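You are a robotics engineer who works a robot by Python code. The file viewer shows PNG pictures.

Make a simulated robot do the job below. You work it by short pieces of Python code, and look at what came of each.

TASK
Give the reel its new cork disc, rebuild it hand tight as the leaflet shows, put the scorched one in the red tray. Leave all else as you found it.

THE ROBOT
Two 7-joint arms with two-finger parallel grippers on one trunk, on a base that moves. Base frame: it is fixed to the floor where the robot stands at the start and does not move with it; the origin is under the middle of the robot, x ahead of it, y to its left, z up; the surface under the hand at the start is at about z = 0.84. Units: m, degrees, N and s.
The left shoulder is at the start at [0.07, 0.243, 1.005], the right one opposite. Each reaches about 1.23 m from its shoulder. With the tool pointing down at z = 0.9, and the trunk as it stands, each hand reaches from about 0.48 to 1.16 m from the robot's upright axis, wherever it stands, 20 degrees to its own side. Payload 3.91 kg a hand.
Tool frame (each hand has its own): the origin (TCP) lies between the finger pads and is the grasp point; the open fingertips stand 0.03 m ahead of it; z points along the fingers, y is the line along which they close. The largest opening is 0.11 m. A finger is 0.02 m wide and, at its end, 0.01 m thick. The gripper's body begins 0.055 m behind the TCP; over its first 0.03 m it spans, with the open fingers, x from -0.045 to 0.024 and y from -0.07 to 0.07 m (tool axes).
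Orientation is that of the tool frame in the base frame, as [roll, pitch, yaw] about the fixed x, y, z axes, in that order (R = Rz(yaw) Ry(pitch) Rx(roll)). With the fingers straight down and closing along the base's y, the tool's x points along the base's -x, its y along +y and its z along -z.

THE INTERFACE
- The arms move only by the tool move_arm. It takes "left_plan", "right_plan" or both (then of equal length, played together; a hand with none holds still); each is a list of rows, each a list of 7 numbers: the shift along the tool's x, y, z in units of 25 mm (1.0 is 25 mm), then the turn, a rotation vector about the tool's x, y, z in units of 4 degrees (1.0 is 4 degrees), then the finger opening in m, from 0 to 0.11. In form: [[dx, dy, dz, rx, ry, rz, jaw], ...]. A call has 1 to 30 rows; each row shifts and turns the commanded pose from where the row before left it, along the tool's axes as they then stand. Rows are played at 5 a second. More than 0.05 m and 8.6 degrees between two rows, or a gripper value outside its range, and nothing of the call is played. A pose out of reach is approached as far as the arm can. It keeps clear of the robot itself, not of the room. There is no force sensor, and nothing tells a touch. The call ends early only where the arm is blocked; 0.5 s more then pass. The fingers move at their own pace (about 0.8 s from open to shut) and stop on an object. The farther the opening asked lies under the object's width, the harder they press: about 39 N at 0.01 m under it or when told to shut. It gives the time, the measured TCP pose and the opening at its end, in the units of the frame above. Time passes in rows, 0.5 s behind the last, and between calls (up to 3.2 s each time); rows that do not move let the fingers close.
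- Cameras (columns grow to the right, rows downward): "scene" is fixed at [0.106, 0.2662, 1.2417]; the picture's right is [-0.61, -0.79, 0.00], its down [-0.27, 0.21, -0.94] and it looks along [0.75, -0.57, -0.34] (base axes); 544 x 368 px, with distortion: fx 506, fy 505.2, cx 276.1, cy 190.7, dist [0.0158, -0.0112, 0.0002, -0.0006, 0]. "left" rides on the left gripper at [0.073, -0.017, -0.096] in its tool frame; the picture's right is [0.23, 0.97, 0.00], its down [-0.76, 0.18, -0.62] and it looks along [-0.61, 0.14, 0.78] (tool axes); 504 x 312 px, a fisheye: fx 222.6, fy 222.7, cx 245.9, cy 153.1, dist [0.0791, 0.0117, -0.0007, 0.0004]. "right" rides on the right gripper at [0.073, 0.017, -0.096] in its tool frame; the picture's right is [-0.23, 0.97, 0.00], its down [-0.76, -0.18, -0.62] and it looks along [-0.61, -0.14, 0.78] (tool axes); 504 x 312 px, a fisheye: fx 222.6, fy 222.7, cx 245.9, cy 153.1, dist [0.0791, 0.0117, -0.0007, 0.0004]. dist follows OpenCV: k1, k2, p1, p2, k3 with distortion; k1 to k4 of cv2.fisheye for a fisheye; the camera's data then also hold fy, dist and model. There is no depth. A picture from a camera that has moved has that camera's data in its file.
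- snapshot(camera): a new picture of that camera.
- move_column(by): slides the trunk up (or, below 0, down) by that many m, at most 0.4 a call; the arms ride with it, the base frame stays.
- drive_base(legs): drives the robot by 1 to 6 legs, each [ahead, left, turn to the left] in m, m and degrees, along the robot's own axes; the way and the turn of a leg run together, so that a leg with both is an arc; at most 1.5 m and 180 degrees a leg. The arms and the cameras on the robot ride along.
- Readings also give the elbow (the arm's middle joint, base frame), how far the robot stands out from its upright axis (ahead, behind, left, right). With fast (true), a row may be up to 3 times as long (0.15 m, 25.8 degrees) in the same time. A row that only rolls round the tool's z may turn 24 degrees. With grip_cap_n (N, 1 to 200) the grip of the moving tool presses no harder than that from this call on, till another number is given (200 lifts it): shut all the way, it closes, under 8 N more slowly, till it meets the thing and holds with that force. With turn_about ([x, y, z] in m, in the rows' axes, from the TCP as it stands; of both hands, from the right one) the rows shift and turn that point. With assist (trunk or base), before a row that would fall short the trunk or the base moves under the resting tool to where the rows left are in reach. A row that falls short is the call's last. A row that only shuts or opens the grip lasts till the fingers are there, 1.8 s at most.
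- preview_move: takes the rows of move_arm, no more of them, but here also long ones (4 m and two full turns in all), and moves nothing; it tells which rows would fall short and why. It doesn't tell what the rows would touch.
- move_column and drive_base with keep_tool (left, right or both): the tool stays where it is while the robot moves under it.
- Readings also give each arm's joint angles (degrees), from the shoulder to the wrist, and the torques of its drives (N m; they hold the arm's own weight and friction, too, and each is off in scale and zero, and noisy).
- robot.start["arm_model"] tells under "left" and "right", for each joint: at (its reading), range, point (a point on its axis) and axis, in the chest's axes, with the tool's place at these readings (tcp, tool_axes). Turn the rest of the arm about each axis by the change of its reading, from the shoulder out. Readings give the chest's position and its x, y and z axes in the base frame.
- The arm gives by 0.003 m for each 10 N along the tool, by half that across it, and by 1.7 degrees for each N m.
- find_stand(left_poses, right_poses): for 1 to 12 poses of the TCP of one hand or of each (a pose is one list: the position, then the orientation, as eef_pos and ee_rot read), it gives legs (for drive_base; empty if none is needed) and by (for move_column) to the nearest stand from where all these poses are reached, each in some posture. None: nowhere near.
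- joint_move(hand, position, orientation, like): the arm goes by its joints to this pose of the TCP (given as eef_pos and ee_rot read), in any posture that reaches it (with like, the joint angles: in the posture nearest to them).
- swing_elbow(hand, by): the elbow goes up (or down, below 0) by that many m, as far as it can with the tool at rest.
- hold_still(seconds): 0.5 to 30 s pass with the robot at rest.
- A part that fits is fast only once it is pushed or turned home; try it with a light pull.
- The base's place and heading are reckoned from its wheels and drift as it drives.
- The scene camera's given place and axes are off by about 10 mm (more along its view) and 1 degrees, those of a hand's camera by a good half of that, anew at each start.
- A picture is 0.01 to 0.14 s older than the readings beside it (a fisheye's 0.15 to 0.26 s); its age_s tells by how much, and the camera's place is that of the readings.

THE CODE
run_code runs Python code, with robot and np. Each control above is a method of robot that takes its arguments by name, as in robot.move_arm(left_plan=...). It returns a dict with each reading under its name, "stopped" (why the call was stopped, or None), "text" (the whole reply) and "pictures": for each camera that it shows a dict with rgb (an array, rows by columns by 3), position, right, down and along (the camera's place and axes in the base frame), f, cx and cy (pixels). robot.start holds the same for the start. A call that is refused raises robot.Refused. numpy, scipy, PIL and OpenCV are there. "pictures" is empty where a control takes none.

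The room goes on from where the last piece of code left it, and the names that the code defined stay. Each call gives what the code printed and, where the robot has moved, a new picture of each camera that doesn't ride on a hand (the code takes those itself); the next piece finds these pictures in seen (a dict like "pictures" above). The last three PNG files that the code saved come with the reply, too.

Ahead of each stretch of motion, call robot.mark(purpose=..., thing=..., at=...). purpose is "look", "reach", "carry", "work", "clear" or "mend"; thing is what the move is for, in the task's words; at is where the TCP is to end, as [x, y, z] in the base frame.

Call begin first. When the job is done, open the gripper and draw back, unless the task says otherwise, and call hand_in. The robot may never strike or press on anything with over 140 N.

Request:
begin()

```text
The code runs in /workdir/runs/start0.
t: 0.0
left_eef_pos: [0.7374, 0.0736, 1.0929]
left_ee_rot: [179.8, 0.0, 180.0]
left_grip_width: 0.11
left_joint angles: [96.0, 30.7, -66.3, 98.7, 99.5, -115.3, 71.2]
left_joint torques: [51.92, -2.04, 12.59, -2.61, 0.31, -0.33, 0.0]
left_elbow: [0.5481, 0.4883, 1.0719]
right_eef_pos: [0.5932, -0.4425, 0.9968]
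right_ee_rot: [-179.9, -0.1, 179.9]
right_grip_width: 0.1098
right_joint angles: [73.1, 72.5, -47.2, 120.6, -80.8, 115.2, -131.8]
right_joint torques: [26.66, 11.91, 15.89, -1.7, 0.05, 0.03, -0.06]
right_elbow: [0.2591, -0.7505, 0.9741]
trunk travel left (down, up): [-0.45, 0.49]
robot x, y, heading: [0.0024, 0.0023, -0.0]
stands out: [0.796, 0.27, 0.58, 0.846]
chest position: [0.0089, -0.0031, 1.0046]
chest axes: [[1.0, 0.0, -0.0088], [0.0, 1.0, 0.0025], [0.0088, -0.0025, 1.0]]
at 0 s; pictures: scene
```

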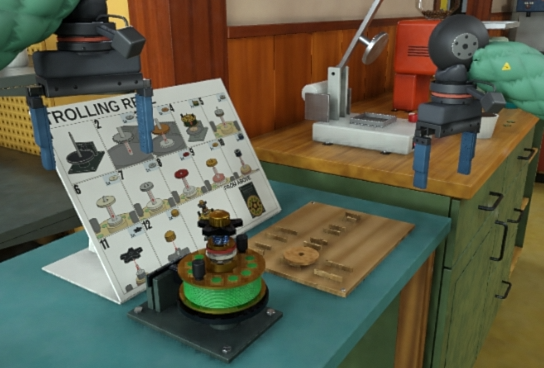

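```python
from PIL import Image
import cv2, json
print({k:(v if k not in('pictures','text','arm_model') else '...') for k,v in robot.start.items()})
print(robot.start['arm_model'])
def save(p,name,s=2,crop=None):
    im=Image.fromarray(p['rgb'])
    if crop: im=im.crop(crop)
    im=im.resize((int(im.width*s),int(im.height*s)),Image.LANCZOS); im.save(name)
P0={}
for c in ['scene','left','right']:
    r=robot.snapshot(camera=c)
    p=r['pictures'][c]; P0[c]=p
    print({k:v for k,v in p.items() if k!='rgb'})
    save(p,c+'.png',3 if c=='scene' else 3)
```

```text
{'stopped': None, 'text': '...', 't': 0.0, 'left_eef_pos': [0.7374, 0.0736, 1.0929], 'left_ee_rot': [179.8, 0.0, 180.0], 'left_grip_width': 0.11, 'left_joint angles': [96.0, 30.7, -66.3, 98.7, 99.5, -115.3, 71.2], 'left_joint torques': [51.92, -2.04, 12.59, -2.61, 0.31, -0.33, 0.0], 'left_elbow': [0.5481, 0.4883, 1.0719], 'right_eef_pos': [0.5932, -0.4425, 0.9968], 'right_ee_rot': [-179.9, -0.1, 179.9], 'right_grip_width': 0.1098, 'right_joint angles': [73.1, 72.5, -47.2, 120.6, -80.8, 115.2, -131.8], 'right_joint torques': [26.66, 11.91, 15.89, -1.7, 0.05, 0.03, -0.06], 'right_elbow': [0.2591, -0.7505, 0.9741], 'trunk travel left (down, up)': [-0.45, 0.49], 'robot x, y, heading': [0.0024, 0.0023, -0.0], 'stands out': [0.796, 0.27, 0.58, 0.846], 'chest position': [0.0089, -0.0031, 1.0046], 'chest axes': [[1.0, 0.0, -0.0088], [0.0, 1.0, 0.0025], [0.0088, -0.0025, 1.0]], 'pictures': '...', 'arm_model': '...'}
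{'left': {'at': [96.0, 30.7, -66.27, 98.69, 99.54, -115.28, 71.15], 'range': [[-66.0, 170.0], [-23.0, 147.0], [-147.0, 147.0], [2.0, 144.0], [-164.0, 164.0], [-115.0, 115.0], [-172.0, 172.0]], 'point': [[0.0611, 0.1584, 0.0009], [0.0611, 0.2451, 0.0007], [0.1997, 0.3279, 0.0163], [0.5387, 0.4921, 0.0696], [0.6179, 0.37, 0.1451], [0.7146, 0.0801, 0.2928], [0.7155, 0.0798, 0.2378]], 'axis': [[0.0, -1.0, 0.0025], [-0.1134, 0.0025, 0.9935], [-0.8543, -0.5108, -0.0962], [0.3079, -0.3482, -0.8854], [-0.2849, 0.8542, -0.435], [-0.9462, -0.3232, -0.0148], [-0.0169, 0.0037, 0.9999]], 'slides': [False, False, False, False, False, False, False], 'tcp': [0.7178, 0.0793, 0.1028], 'tool_axes': [[-0.9999, -0.0001, -0.0169], [-0.0001, 1.0, -0.0037], [0.0169, -0.0037, -0.9999]]}, 'right': {'at': [73.08, 72.48, -47.17, 120.56, -80.77, 115.21, -131.82], 'range': [[-66.0, 170.0], [-23.0, 147.0], [-147.0, 147.0], [2.0, 144.0], [-164.0, 164.0], [-115.0, 115.0], [-172.0, 172.0]], 'point': [[0.0611, -0.1533, 0.0017], [0.0611, -0.2399, 0.0019], [0.1079, -0.3947, -0.0115], [0.2493, -0.7476, -0.0259], [0.37, -0.6659, 0.0492], [0.5725, -0.4364, 0.1961], [0.5734, -0.4366, 0.1411]], 'axis': [[0.0, -1.0, 0.0025], [-0.2825, -0.0024, -0.9593], [0.2887, -0.9539, -0.0826], [-0.4147, -0.2023, 0.8872], [0.5963, 0.676, 0.4329], [-0.7449, 0.667, -0.0153], [0.0166, -0.0044, -0.9999]], 'slides': [False, False, False, False, False, False, False], 'tcp': [0.5756, -0.4372, 0.0061], 'tool_axes': [[-0.9999, 0.0001, -0.0167], [0.0002, 1.0, -0.0044], [0.0166, -0.0044, -0.9999]]}}
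{'position': array([0.106 , 0.2662, 1.2417]), 'right': array([-0.6079, -0.794 ,  0.    ]), 'down': array([-0.2734,  0.2094, -0.9388]), 'along': array([ 0.7454, -0.5707, -0.3444]), 'f': 506.0, 'cx': 276.1, 'cy': 190.7, 'fy': 505.2, 'dist': array([ 0.0158, -0.0112,  0.0002, -0.0006,  0.    ]), 'model': 'radial', 'age_s': 0.072}
{'position': array([0.6637, 0.0558, 1.1901]), 'right': array([-0.2269,  0.9739,  0.0033]), 'down': array([0.7623, 0.1755, 0.623 ]), 'along': array([ 0.6062,  0.1438, -0.7822]), 'f': 222.6, 'cx': 245.9, 'cy': 153.1, 'fy': 222.7, 'dist': array([ 0.0791,  0.0117, -0.0007,  0.0004]), 'model': 'fisheye', 'age_s': 0.202}
{'position': array([ 0.521 , -0.4263,  1.0924]), 'right': array([0.2269, 0.9739, 0.0014]), 'down': array([ 0.7619, -0.1784,  0.6226]), 'along': array([ 0.6066, -0.1401, -0.7826]), 'f': 222.6, 'cx': 245.9, 'cy': 153.1, 'fy': 222.7, 'dist': array([ 0.0791,  0.0117, -0.0007,  0.0004]), 'model': 'fisheye', 'age_s': 0.191}
at 0 s; pictures: scene.png, left.png, right.png
```

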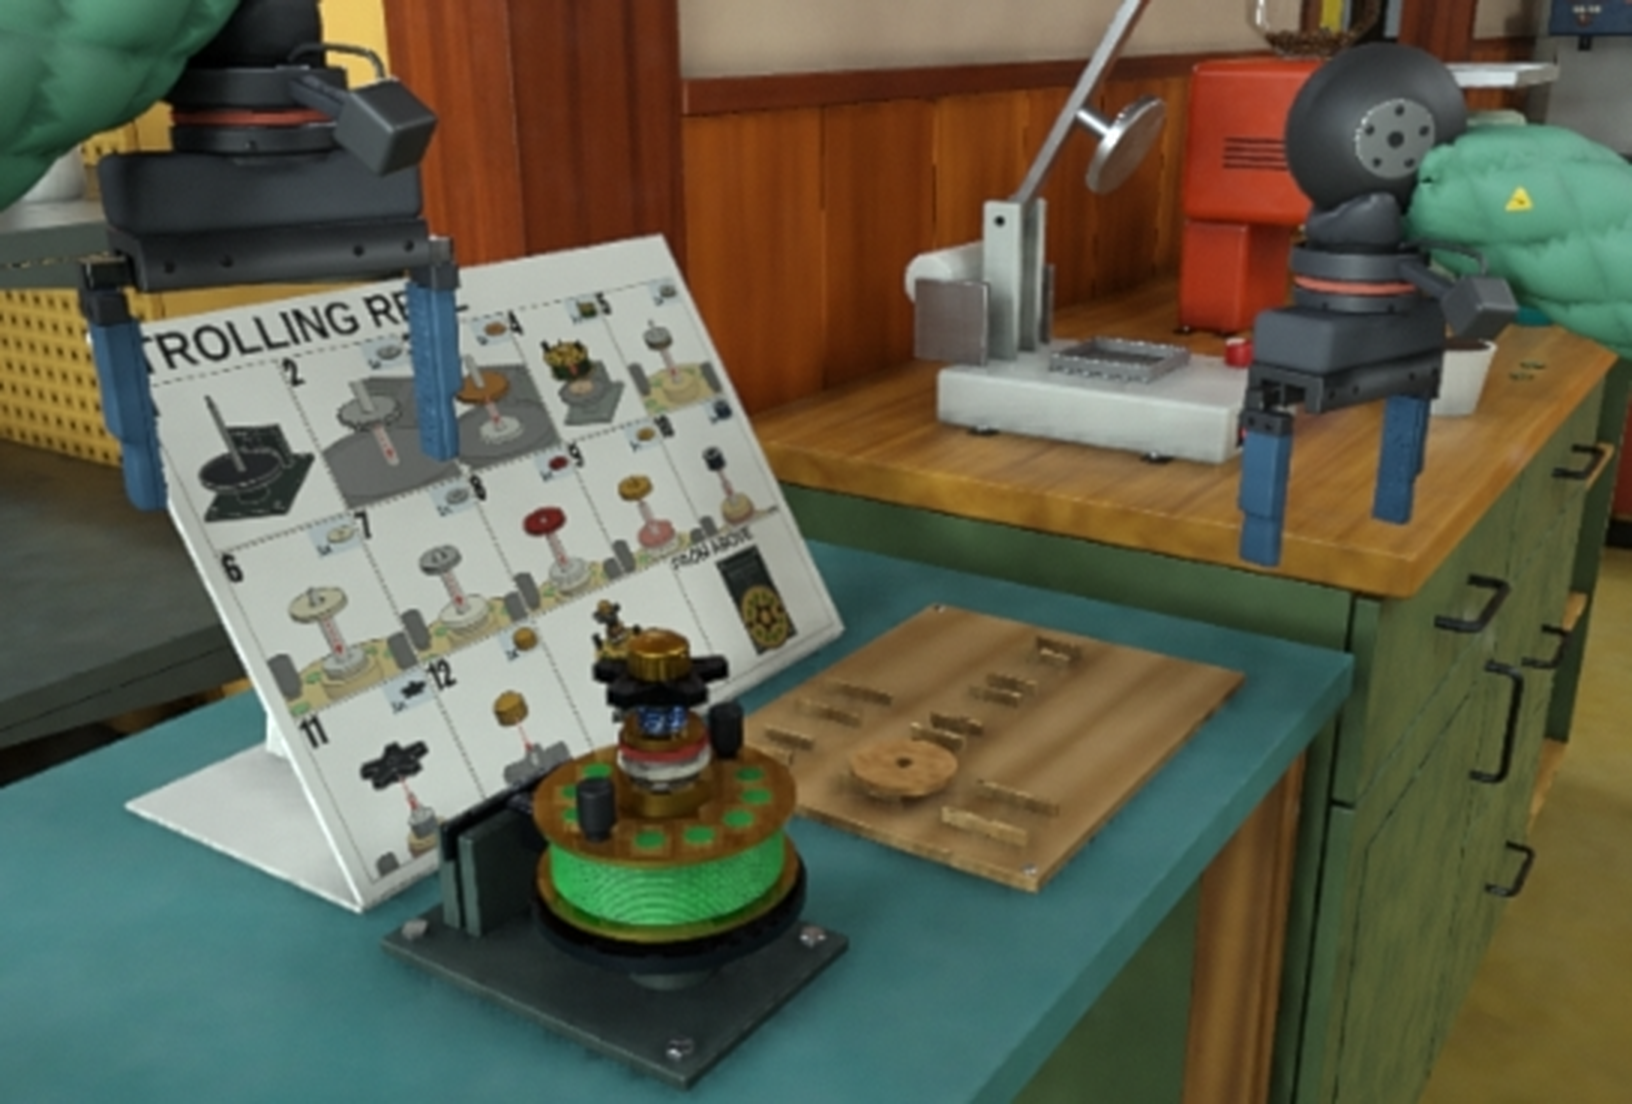

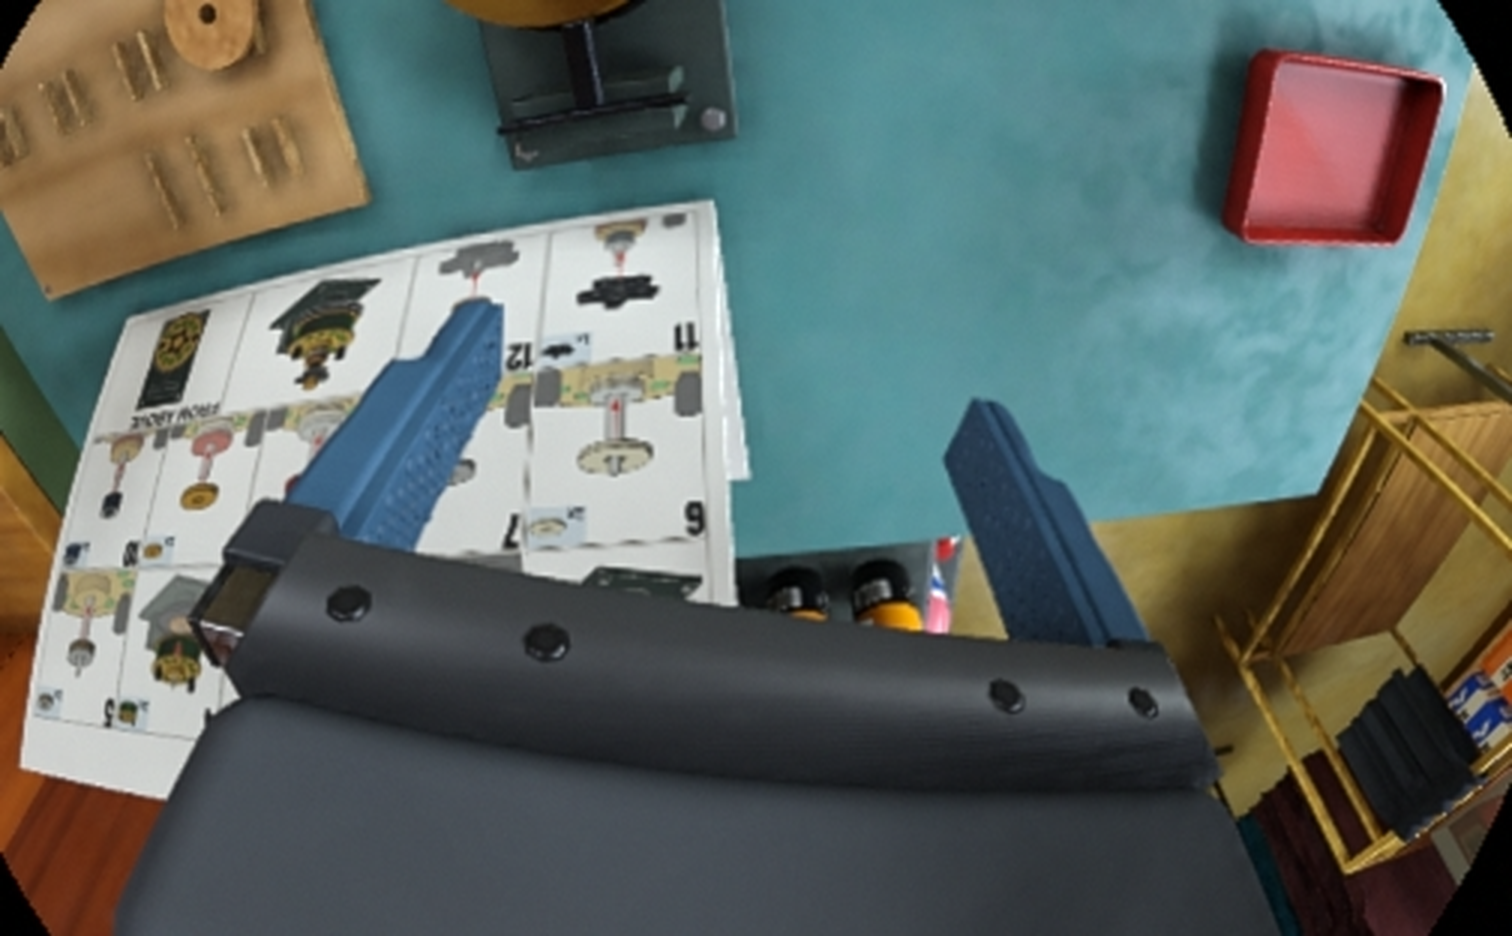

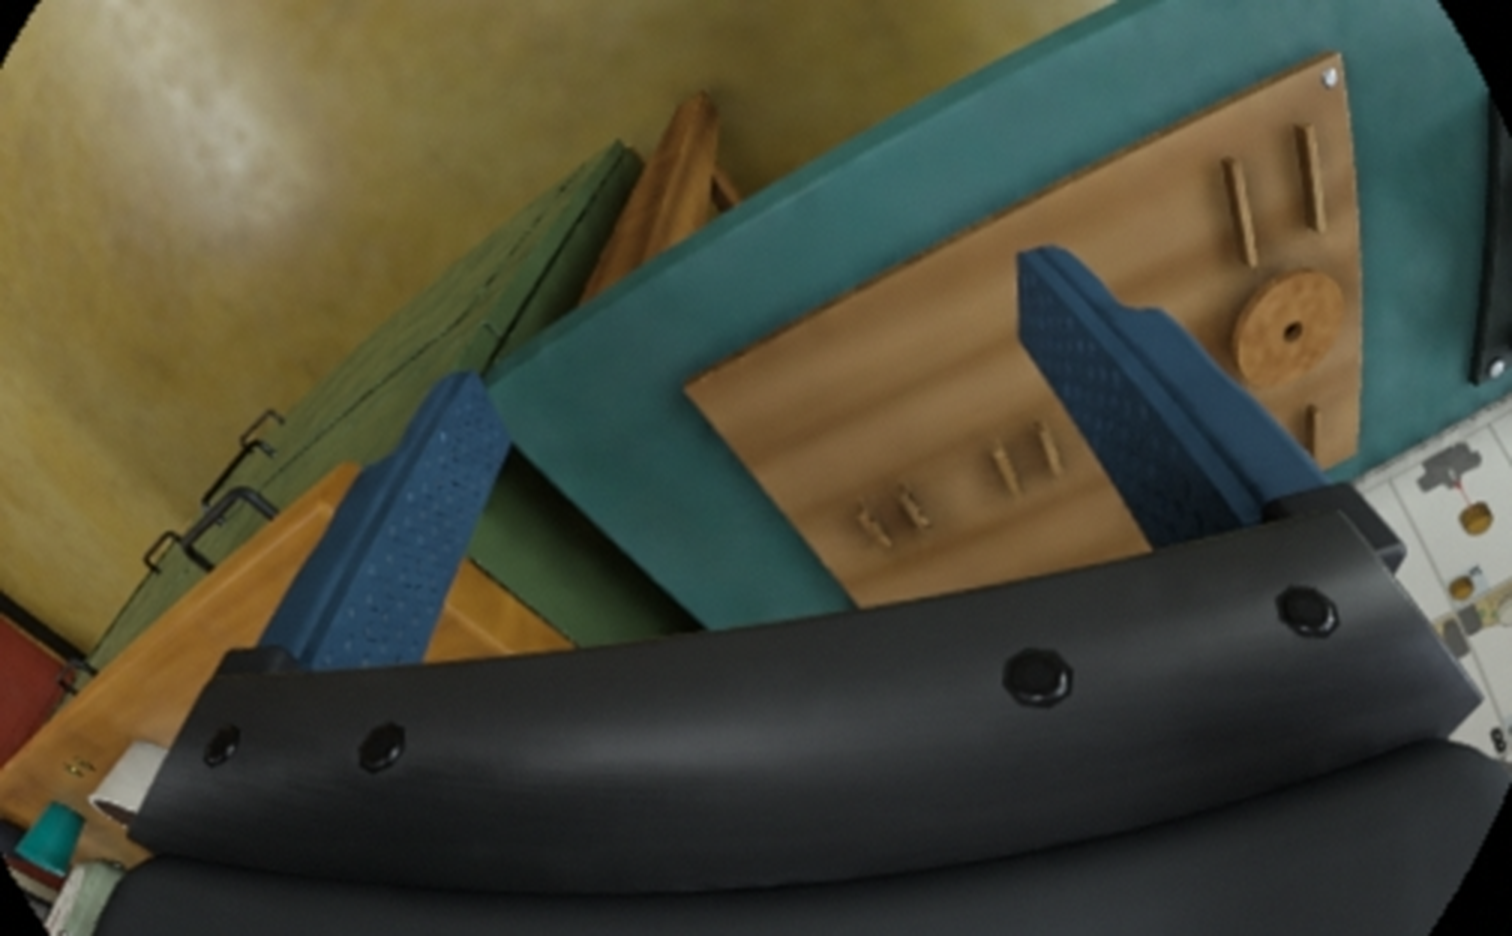

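```python
save(P0['scene'],'a.png',6,(40,70,290,310))
save(P0['scene'],'b.png',8,(120,190,300,368))
im=Image.fromarray(P0['left']['rgb']).crop((0,50,260,290)).rotate(180).resize((260*6,240*6),Image.LANCZOS); im.save('c.png')
```

```text
at 0 s; pictures: a.png, b.png, c.png
```

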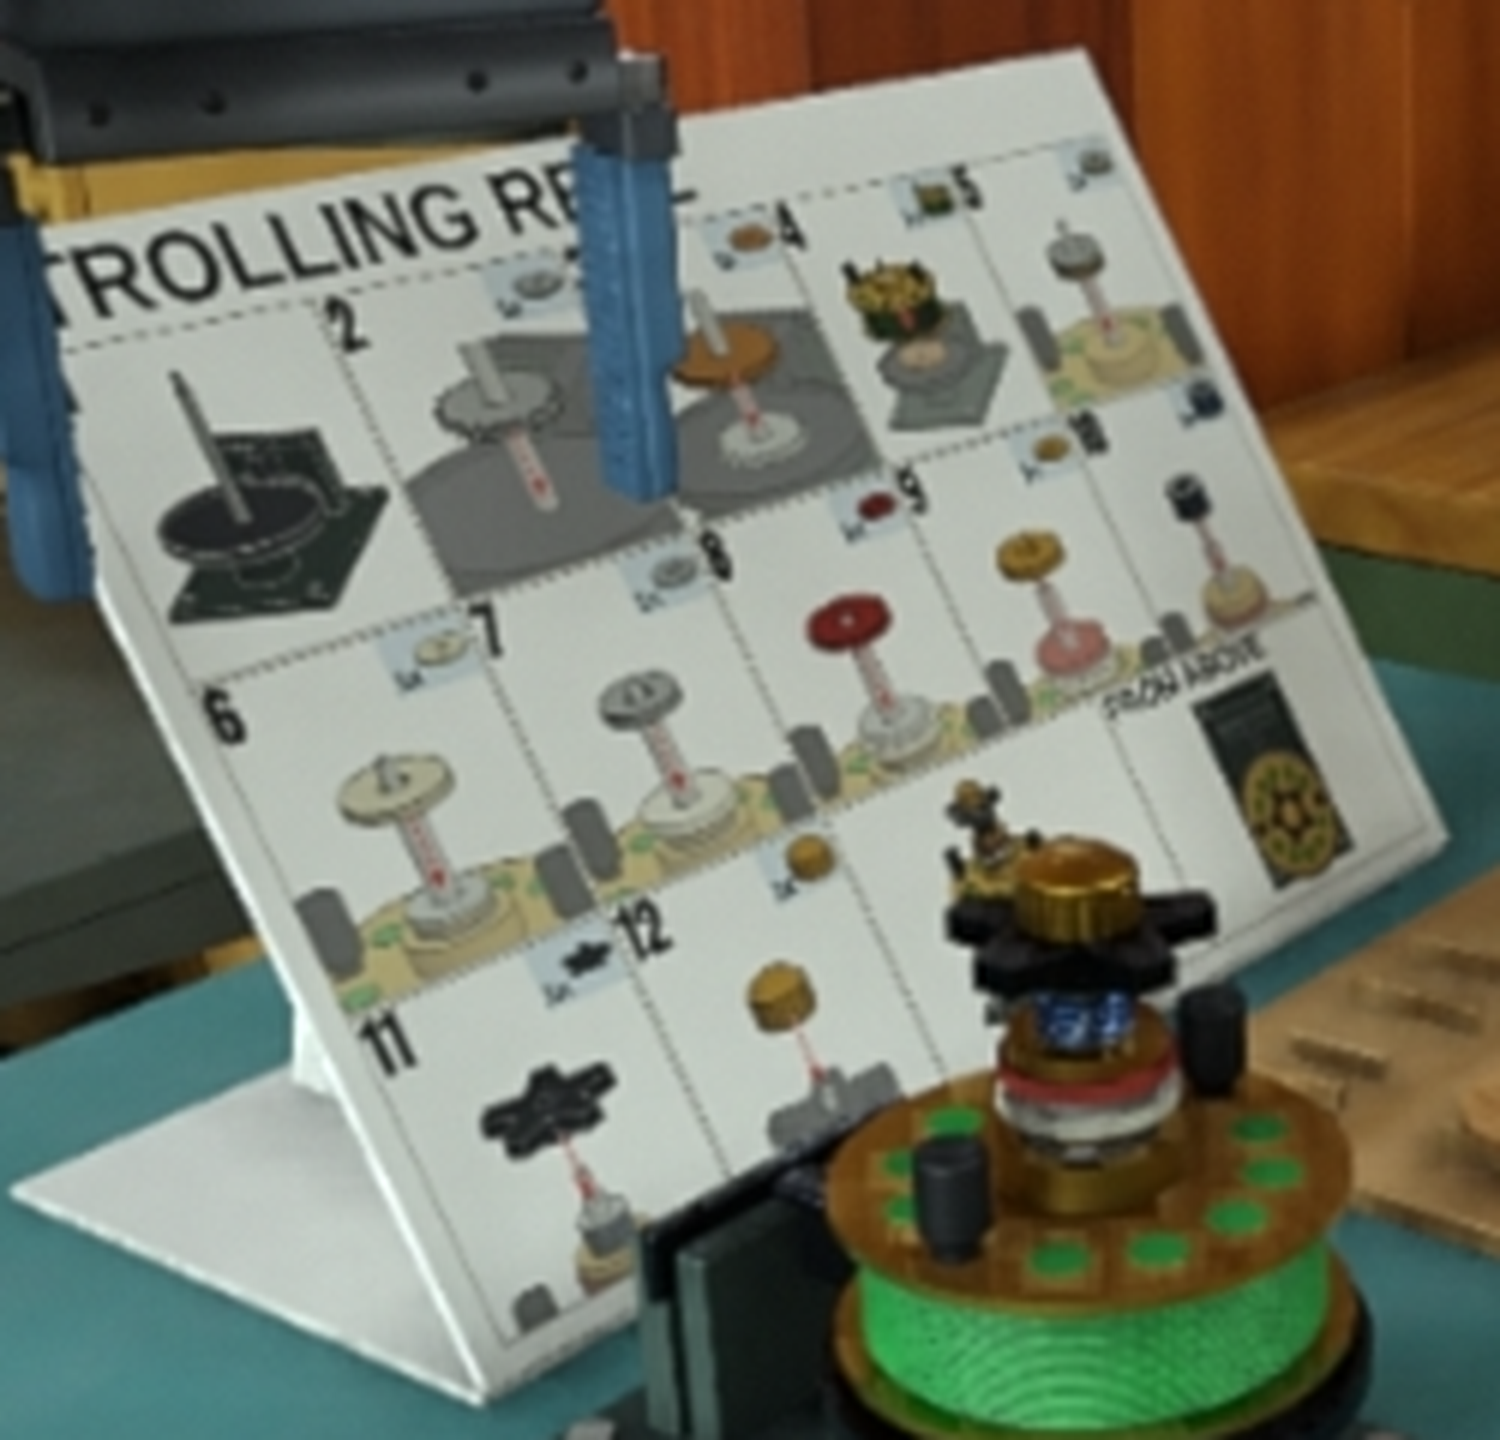

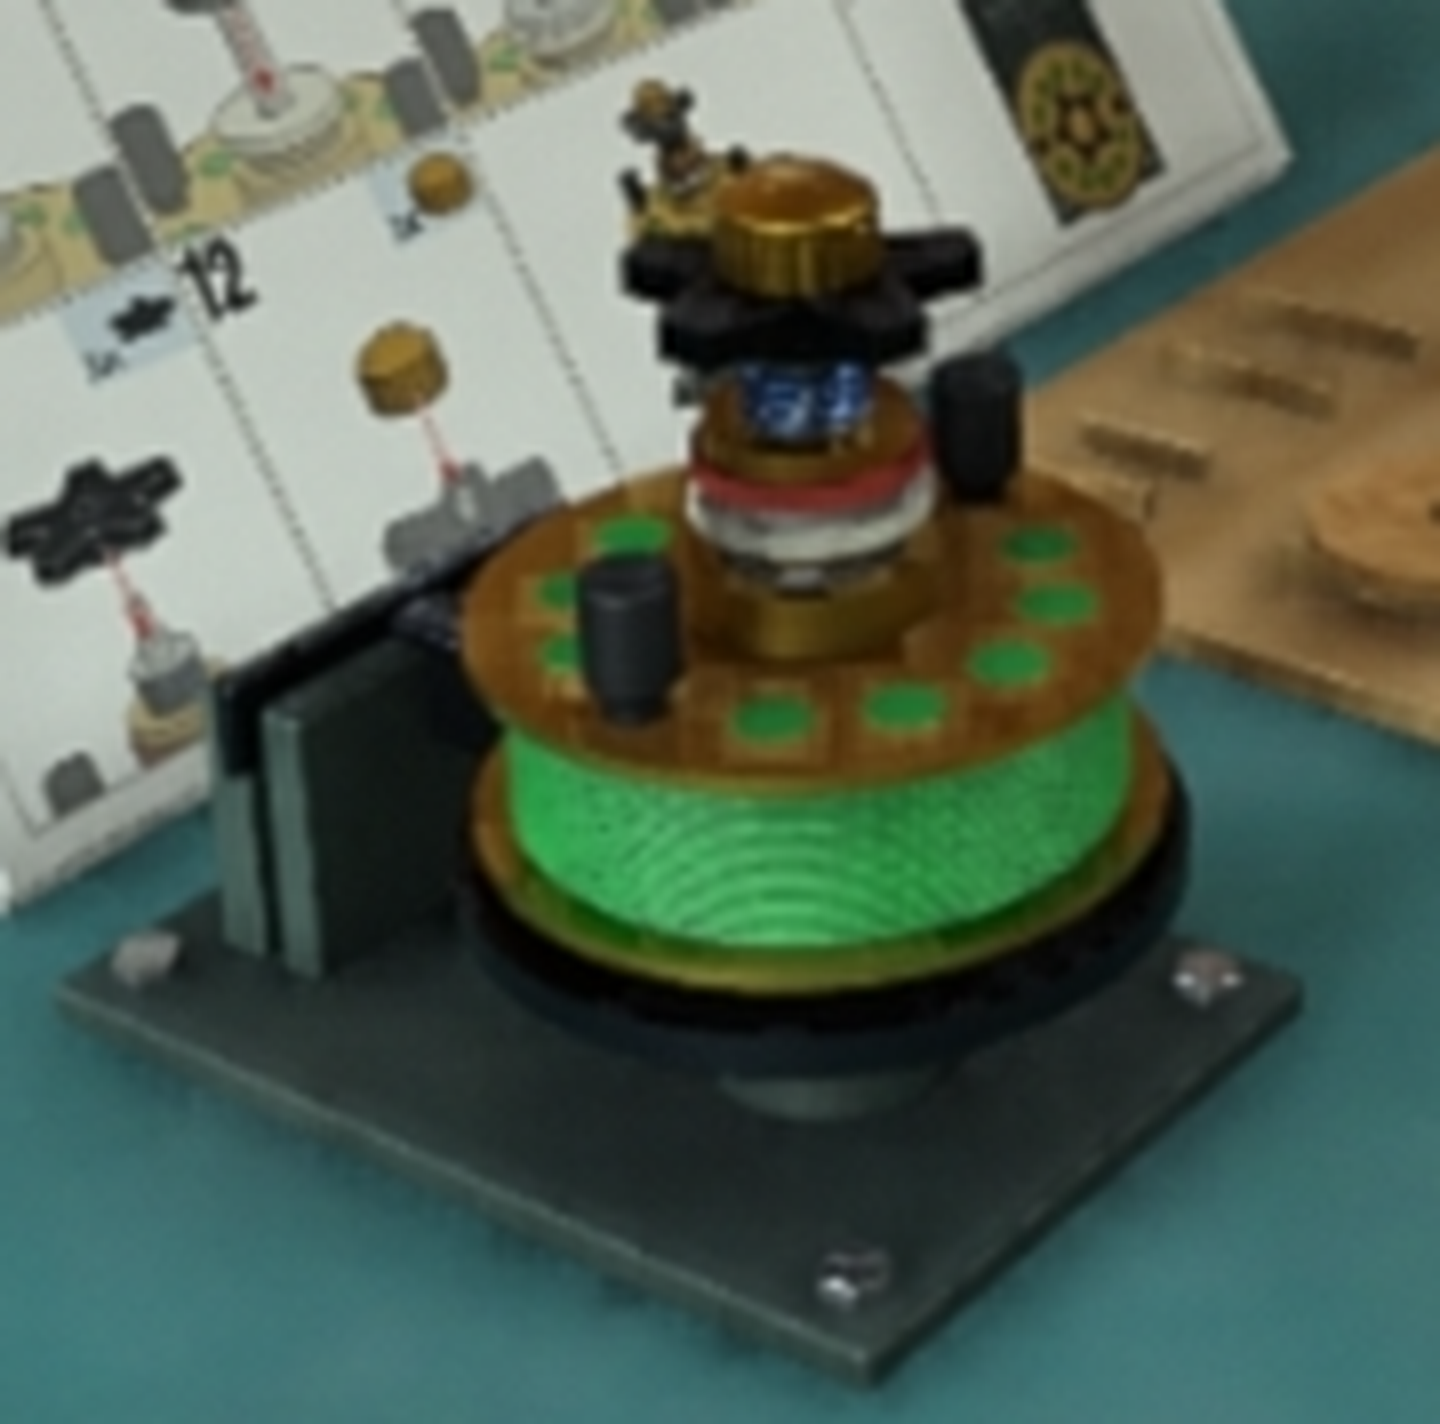

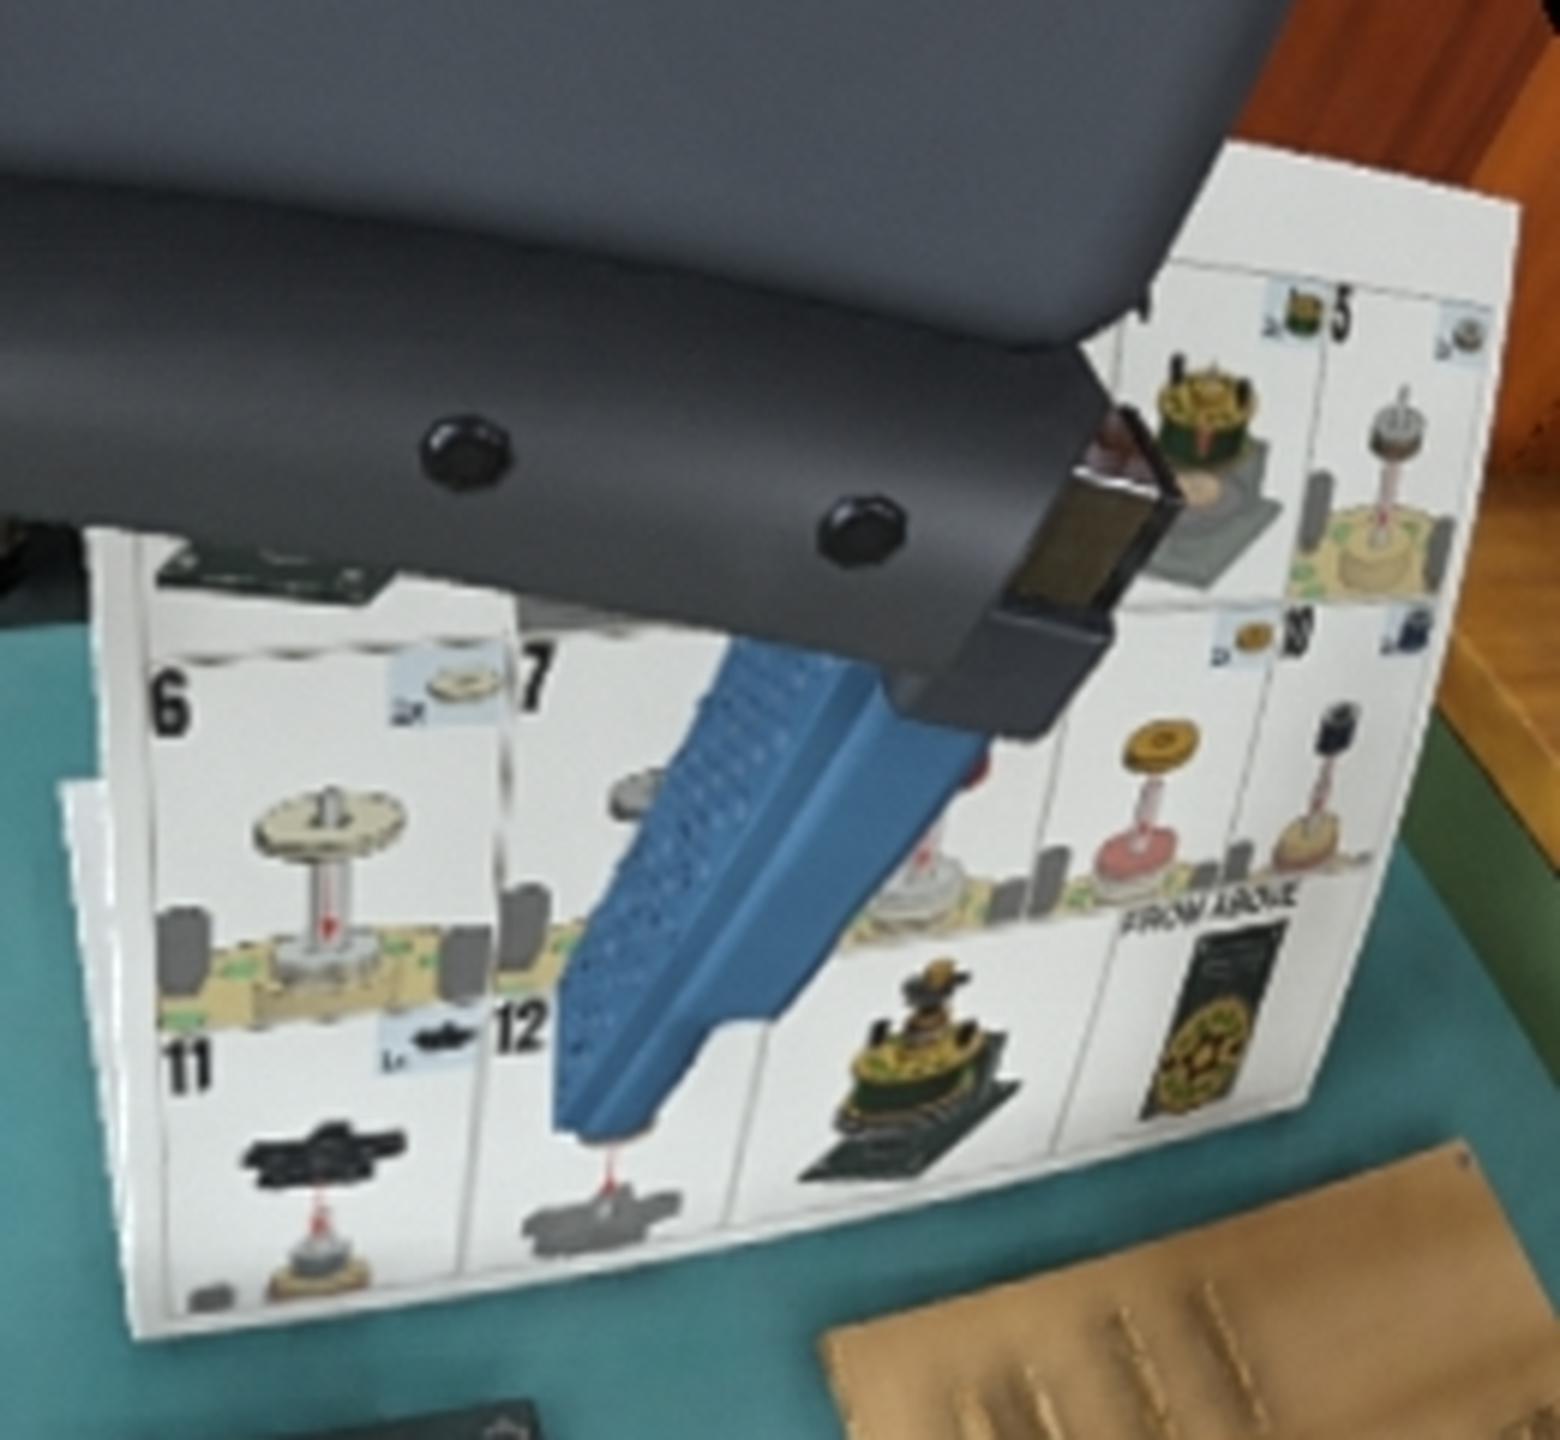

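```python
from scipy.spatial.transform import Rotation as Rot
from scipy.optimize import least_squares
np.set_printoptions(precision=4,suppress=True,linewidth=150)
def camR(p): return np.array([p['right'],p['down'],p['along']]).T
def Kmat(p): return np.array([[p['f'],0,p['cx']],[0,p['fy'],p['cy']],[0,0,1.]])
def ray_c(p,uv):
    uv=np.array(uv,float).reshape(-1,1,2)
    if p['model']=='fisheye':
        x=(uv[:,0,0]-p['cx'])/p['f']; y=(uv[:,0,1]-p['cy'])/p['fy']; td=np.hypot(x,y); t=td.copy(); k=p['dist']
        for _ in range(20):
            t=t-(t*(1+k[0]*t**2+k[1]*t**4+k[2]*t**6+k[3]*t**8)-td)/(1+3*k[0]*t**2+5*k[1]*t**4+7*k[2]*t**6+9*k[3]*t**8)
        s=np.sin(t)/np.maximum(td,1e-9)
        return np.c_[x*s,y*s,np.cos(t)]
    n=cv2.undistortPoints(uv,Kmat(p),np.array(p['dist'])).reshape(-1,2)
    d=np.c_[n,np.ones(len(n))]; return d/np.linalg.norm(d,axis=1)[:,None]
def ray(p,uv): return ray_c(p,uv)@camR(p).T
def proj(p,X):
    X=np.array(X,float).reshape(-1,3); c=(X-p['position'])@camR(p); k=p['dist']
    if p['model']=='fisheye':
        r=np.hypot(c[:,0],c[:,1]); t=np.arctan2(r,c[:,2]); td=t*(1+k[0]*t**2+k[1]*t**4+k[2]*t**6+k[3]*t**8)
        s=td/np.maximum(r,1e-12)
        return np.c_[p['f']*c[:,0]*s+p['cx'],p['fy']*c[:,1]*s+p['cy']]
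    x=c[:,0]/c[:,2]; y=c[:,1]/c[:,2]; r2=x*x+y*y; rad=1+k[0]*r2+k[1]*r2**2+k[4]*r2**3
    xd=x*rad+2*k[2]*x*y+k[3]*(r2+2*x*x); yd=y*rad+k[2]*(r2+2*y*y)+2*k[3]*x*y
    return np.c_[p['f']*xd+p['cx'],p['fy']*yd+p['cy']]
def onz(p,uv,z):
    d=ray(p,uv); t=(z-p['position'][2])/d[:,2]; return p['position']+d*t[:,None]
def tri(obs):
    A=np.zeros((3,3));b=np.zeros(3)
    for p,uv in obs:
        d=ray(p,uv)[0]; M=np.eye(3)-np.outer(d,d); A+=M; b+=M@p['position']
    X=np.linalg.solve(A,b); return X,[ (proj(p,X)[0]-uv).round(1) for p,uv in obs]
S,L,R=P0['scene'],P0['left'],P0['right']
def u3(x,y): return np.array([(x+.5)/3-.5,(y+.5)/3-.5])
print('cork hole',tri([(S,u3(904,762)),(L,u3(207,14)),(R,u3(1293,331))]))
print('board near-left corner',tri([(S,u3(1037,880)),(R,u3(1340,54))]))
print('board near-right corner',tri([(S,u3(1244,675)),(R,u3(684,386))]))
print('board far-right corner',tri([(S,u3(937,603)),(L,u3(50,298))]))
print('board far-left corner',tri([(R,u3(1360,455)),(L,u3(369,203))]))
print('leaflet bottom-left',tri([(S,u3(361,910)),(L,u3(714,200))]))
print('leaflet bottom-right',tri([(S,u3(843,632)),(L,u3(128,318))]))
print('leaflet top-right',tri([(S,u3(663,236)),(L,u3(20,768))]))
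print('bolt far-left',tri([(S,u3(414,929)),(L,u3(713,119))]))
print('bolt far-right',tri([(R,u3(1495,368)),(L,u3(526,152))]))
print('plate',onz(S,[u3(385,941),u3(688,1078),u3(848,938)],0.846))
print('tray',onz(L,[u3(1255,50),u3(1446,75),u3(1405,245),u3(1235,240)],0.865))
```

```text
cork hole (array([ 0.6871, -0.2124,  0.8586]), [array([-8.8, -2.4]), array([-2.4, -9.5]), array([-6.2,  1.6])])
board near-left corner (array([ 0.5586, -0.2008,  0.8511]), [array([-3.6, -2.9]), array([-2.9, -4.9])])
board near-right corner (array([ 0.6589, -0.4859,  0.8468]), [array([-3. , -1.8]), array([-2.9, -4.2])])
board far-right corner (array([ 0.921 , -0.4554,  0.8124]), [array([-2.3,  2.6]), array([-3.3,  0.2])])
board far-left corner (array([ 0.7918, -0.1144,  0.8531]), [array([-0.6,  2.7]), array([ 1.5, -2.7])])
leaflet bottom-left (array([0.7684, 0.0613, 0.8249]), [array([-5.3,  0.1]), array([-3.7, -2.8])])
leaflet bottom-right (array([ 0.9298, -0.3717,  0.8084]), [array([-2. ,  1.9]), array([-2.6, -0. ])])
leaflet top-right (array([ 1.1323, -0.3571,  1.082 ]), [array([-0.2,  0. ]), array([-0.1, -0.1])])
bolt far-left (array([0.7239, 0.0515, 0.8326]), [array([-5.3,  0.4]), array([-3.9, -2.8])])
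bolt far-right (array([ 0.7469, -0.0262,  0.8574]), [array([-1.4,  4.8]), array([ 2.7, -5.3])])
plate [[ 0.6989  0.0667  0.846 ]
 [ 0.5345  0.0086  0.846 ]
 [ 0.5724 -0.1017  0.846 ]]
tray [[0.6012 0.3084 0.865 ]
 [0.5507 0.4458 0.865 ]
 [0.6492 0.4901 0.865 ]
 [0.696  0.3547 0.865 ]]
at 0 s; pictures: none, as the robot has not moved
```

```python
from PIL import ImageDraw
def pose(r,h): return np.array(r[h+'_eef_pos'],float), Rot.from_euler('xyz',r[h+'_ee_rot'],degrees=True).as_matrix()
def view(p,name,crop,s,pts=None,lines=None,gamma=1.0,grid=True,rot=False):
    a=p['rgb'].astype(float)/255
    a=(np.clip(a,0,1)**gamma*255).astype(np.uint8)
    im=Image.fromarray(a).crop(crop); im=im.resize((int(im.width*s),int(im.height*s)),Image.BICUBIC)
    d=ImageDraw.Draw(im)
    T=lambda uv:((uv[0]+.5-crop[0])*s,(uv[1]+.5-crop[1])*s)
    if grid:
        st=10 if s>=5 else 20
        for u in range((crop[0]//st+1)*st,crop[2],st):
            x=T((u,0))[0]; d.line([(x,0),(x,8)],fill=(255,255,0)); d.text((x+2,8),str(u),fill=(255,255,0))
        for v in range((crop[1]//st+1)*st,crop[3],st):
            y=T((0,v))[1]; d.line([(0,y),(8,y)],fill=(255,255,0)); d.text((10,y-5),str(v),fill=(255,255,0))
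    if pts is not None:
        for uv in pts:
            x,y=T(uv); d.ellipse([x-2,y-2,x+2,y+2],fill=(255,0,255))
    if lines is not None:
        for ln in lines:
            d.line([T(uv) for uv in ln],fill=(255,0,255),width=1)
    if name: im.save(name)
    return im
def hcat(ims,name):
    W=sum(i.width for i in ims);H=max(i.height for i in ims);o=Image.new('RGB',(W,H));x=0
    for i in ims:o.paste(i,(x,0));x+=i.width
    o.save(name);return o
def vcat(ims,name):
    H=sum(i.height for i in ims);W=max(i.width for i in ims);o=Image.new('RGB',(W,H));y=0
    for i in ims:o.paste(i,(0,y));y+=i.height
    o.save(name);return o
def fing_lines(p,pos,Rm,w):
    out=[]
    for s in(1,-1):
        c=[(-.01,s*w/2,.03),(.01,s*w/2,.03),(.01,s*(w/2+.01),.03),(-.01,s*(w/2+.01),.03),(-.01,s*w/2,.03)]
        out.append(proj(p,pos+np.array(c)@Rm.T))
        for x in(-.01,.01):
            out.append(proj(p,pos+np.array([(x,s*w/2,z) for z in np.linspace(.03,-.03,8)])@Rm.T))
    return out
r0=robot.start
pl,Rl=pose(r0,'left'); pr,Rr=pose(r0,'right')
ln=fing_lines(S,pl,Rl,.11)+fing_lines(S,pr,Rr,.11)
hcat([view(S,None,(20,100,170,190),6,lines=ln),view(S,None,(400,115,490,205),6,lines=ln)],'a.png')
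view(L,'b.png',(100,80,400,230),5,lines=fing_lines(L,pl,Rl,.11))
view(R,'c.png',(100,70,420,230),5,lines=fing_lines(R,pr,Rr,.11))
```

```text
at 0 s; pictures: a.png, b.png, c.png
```

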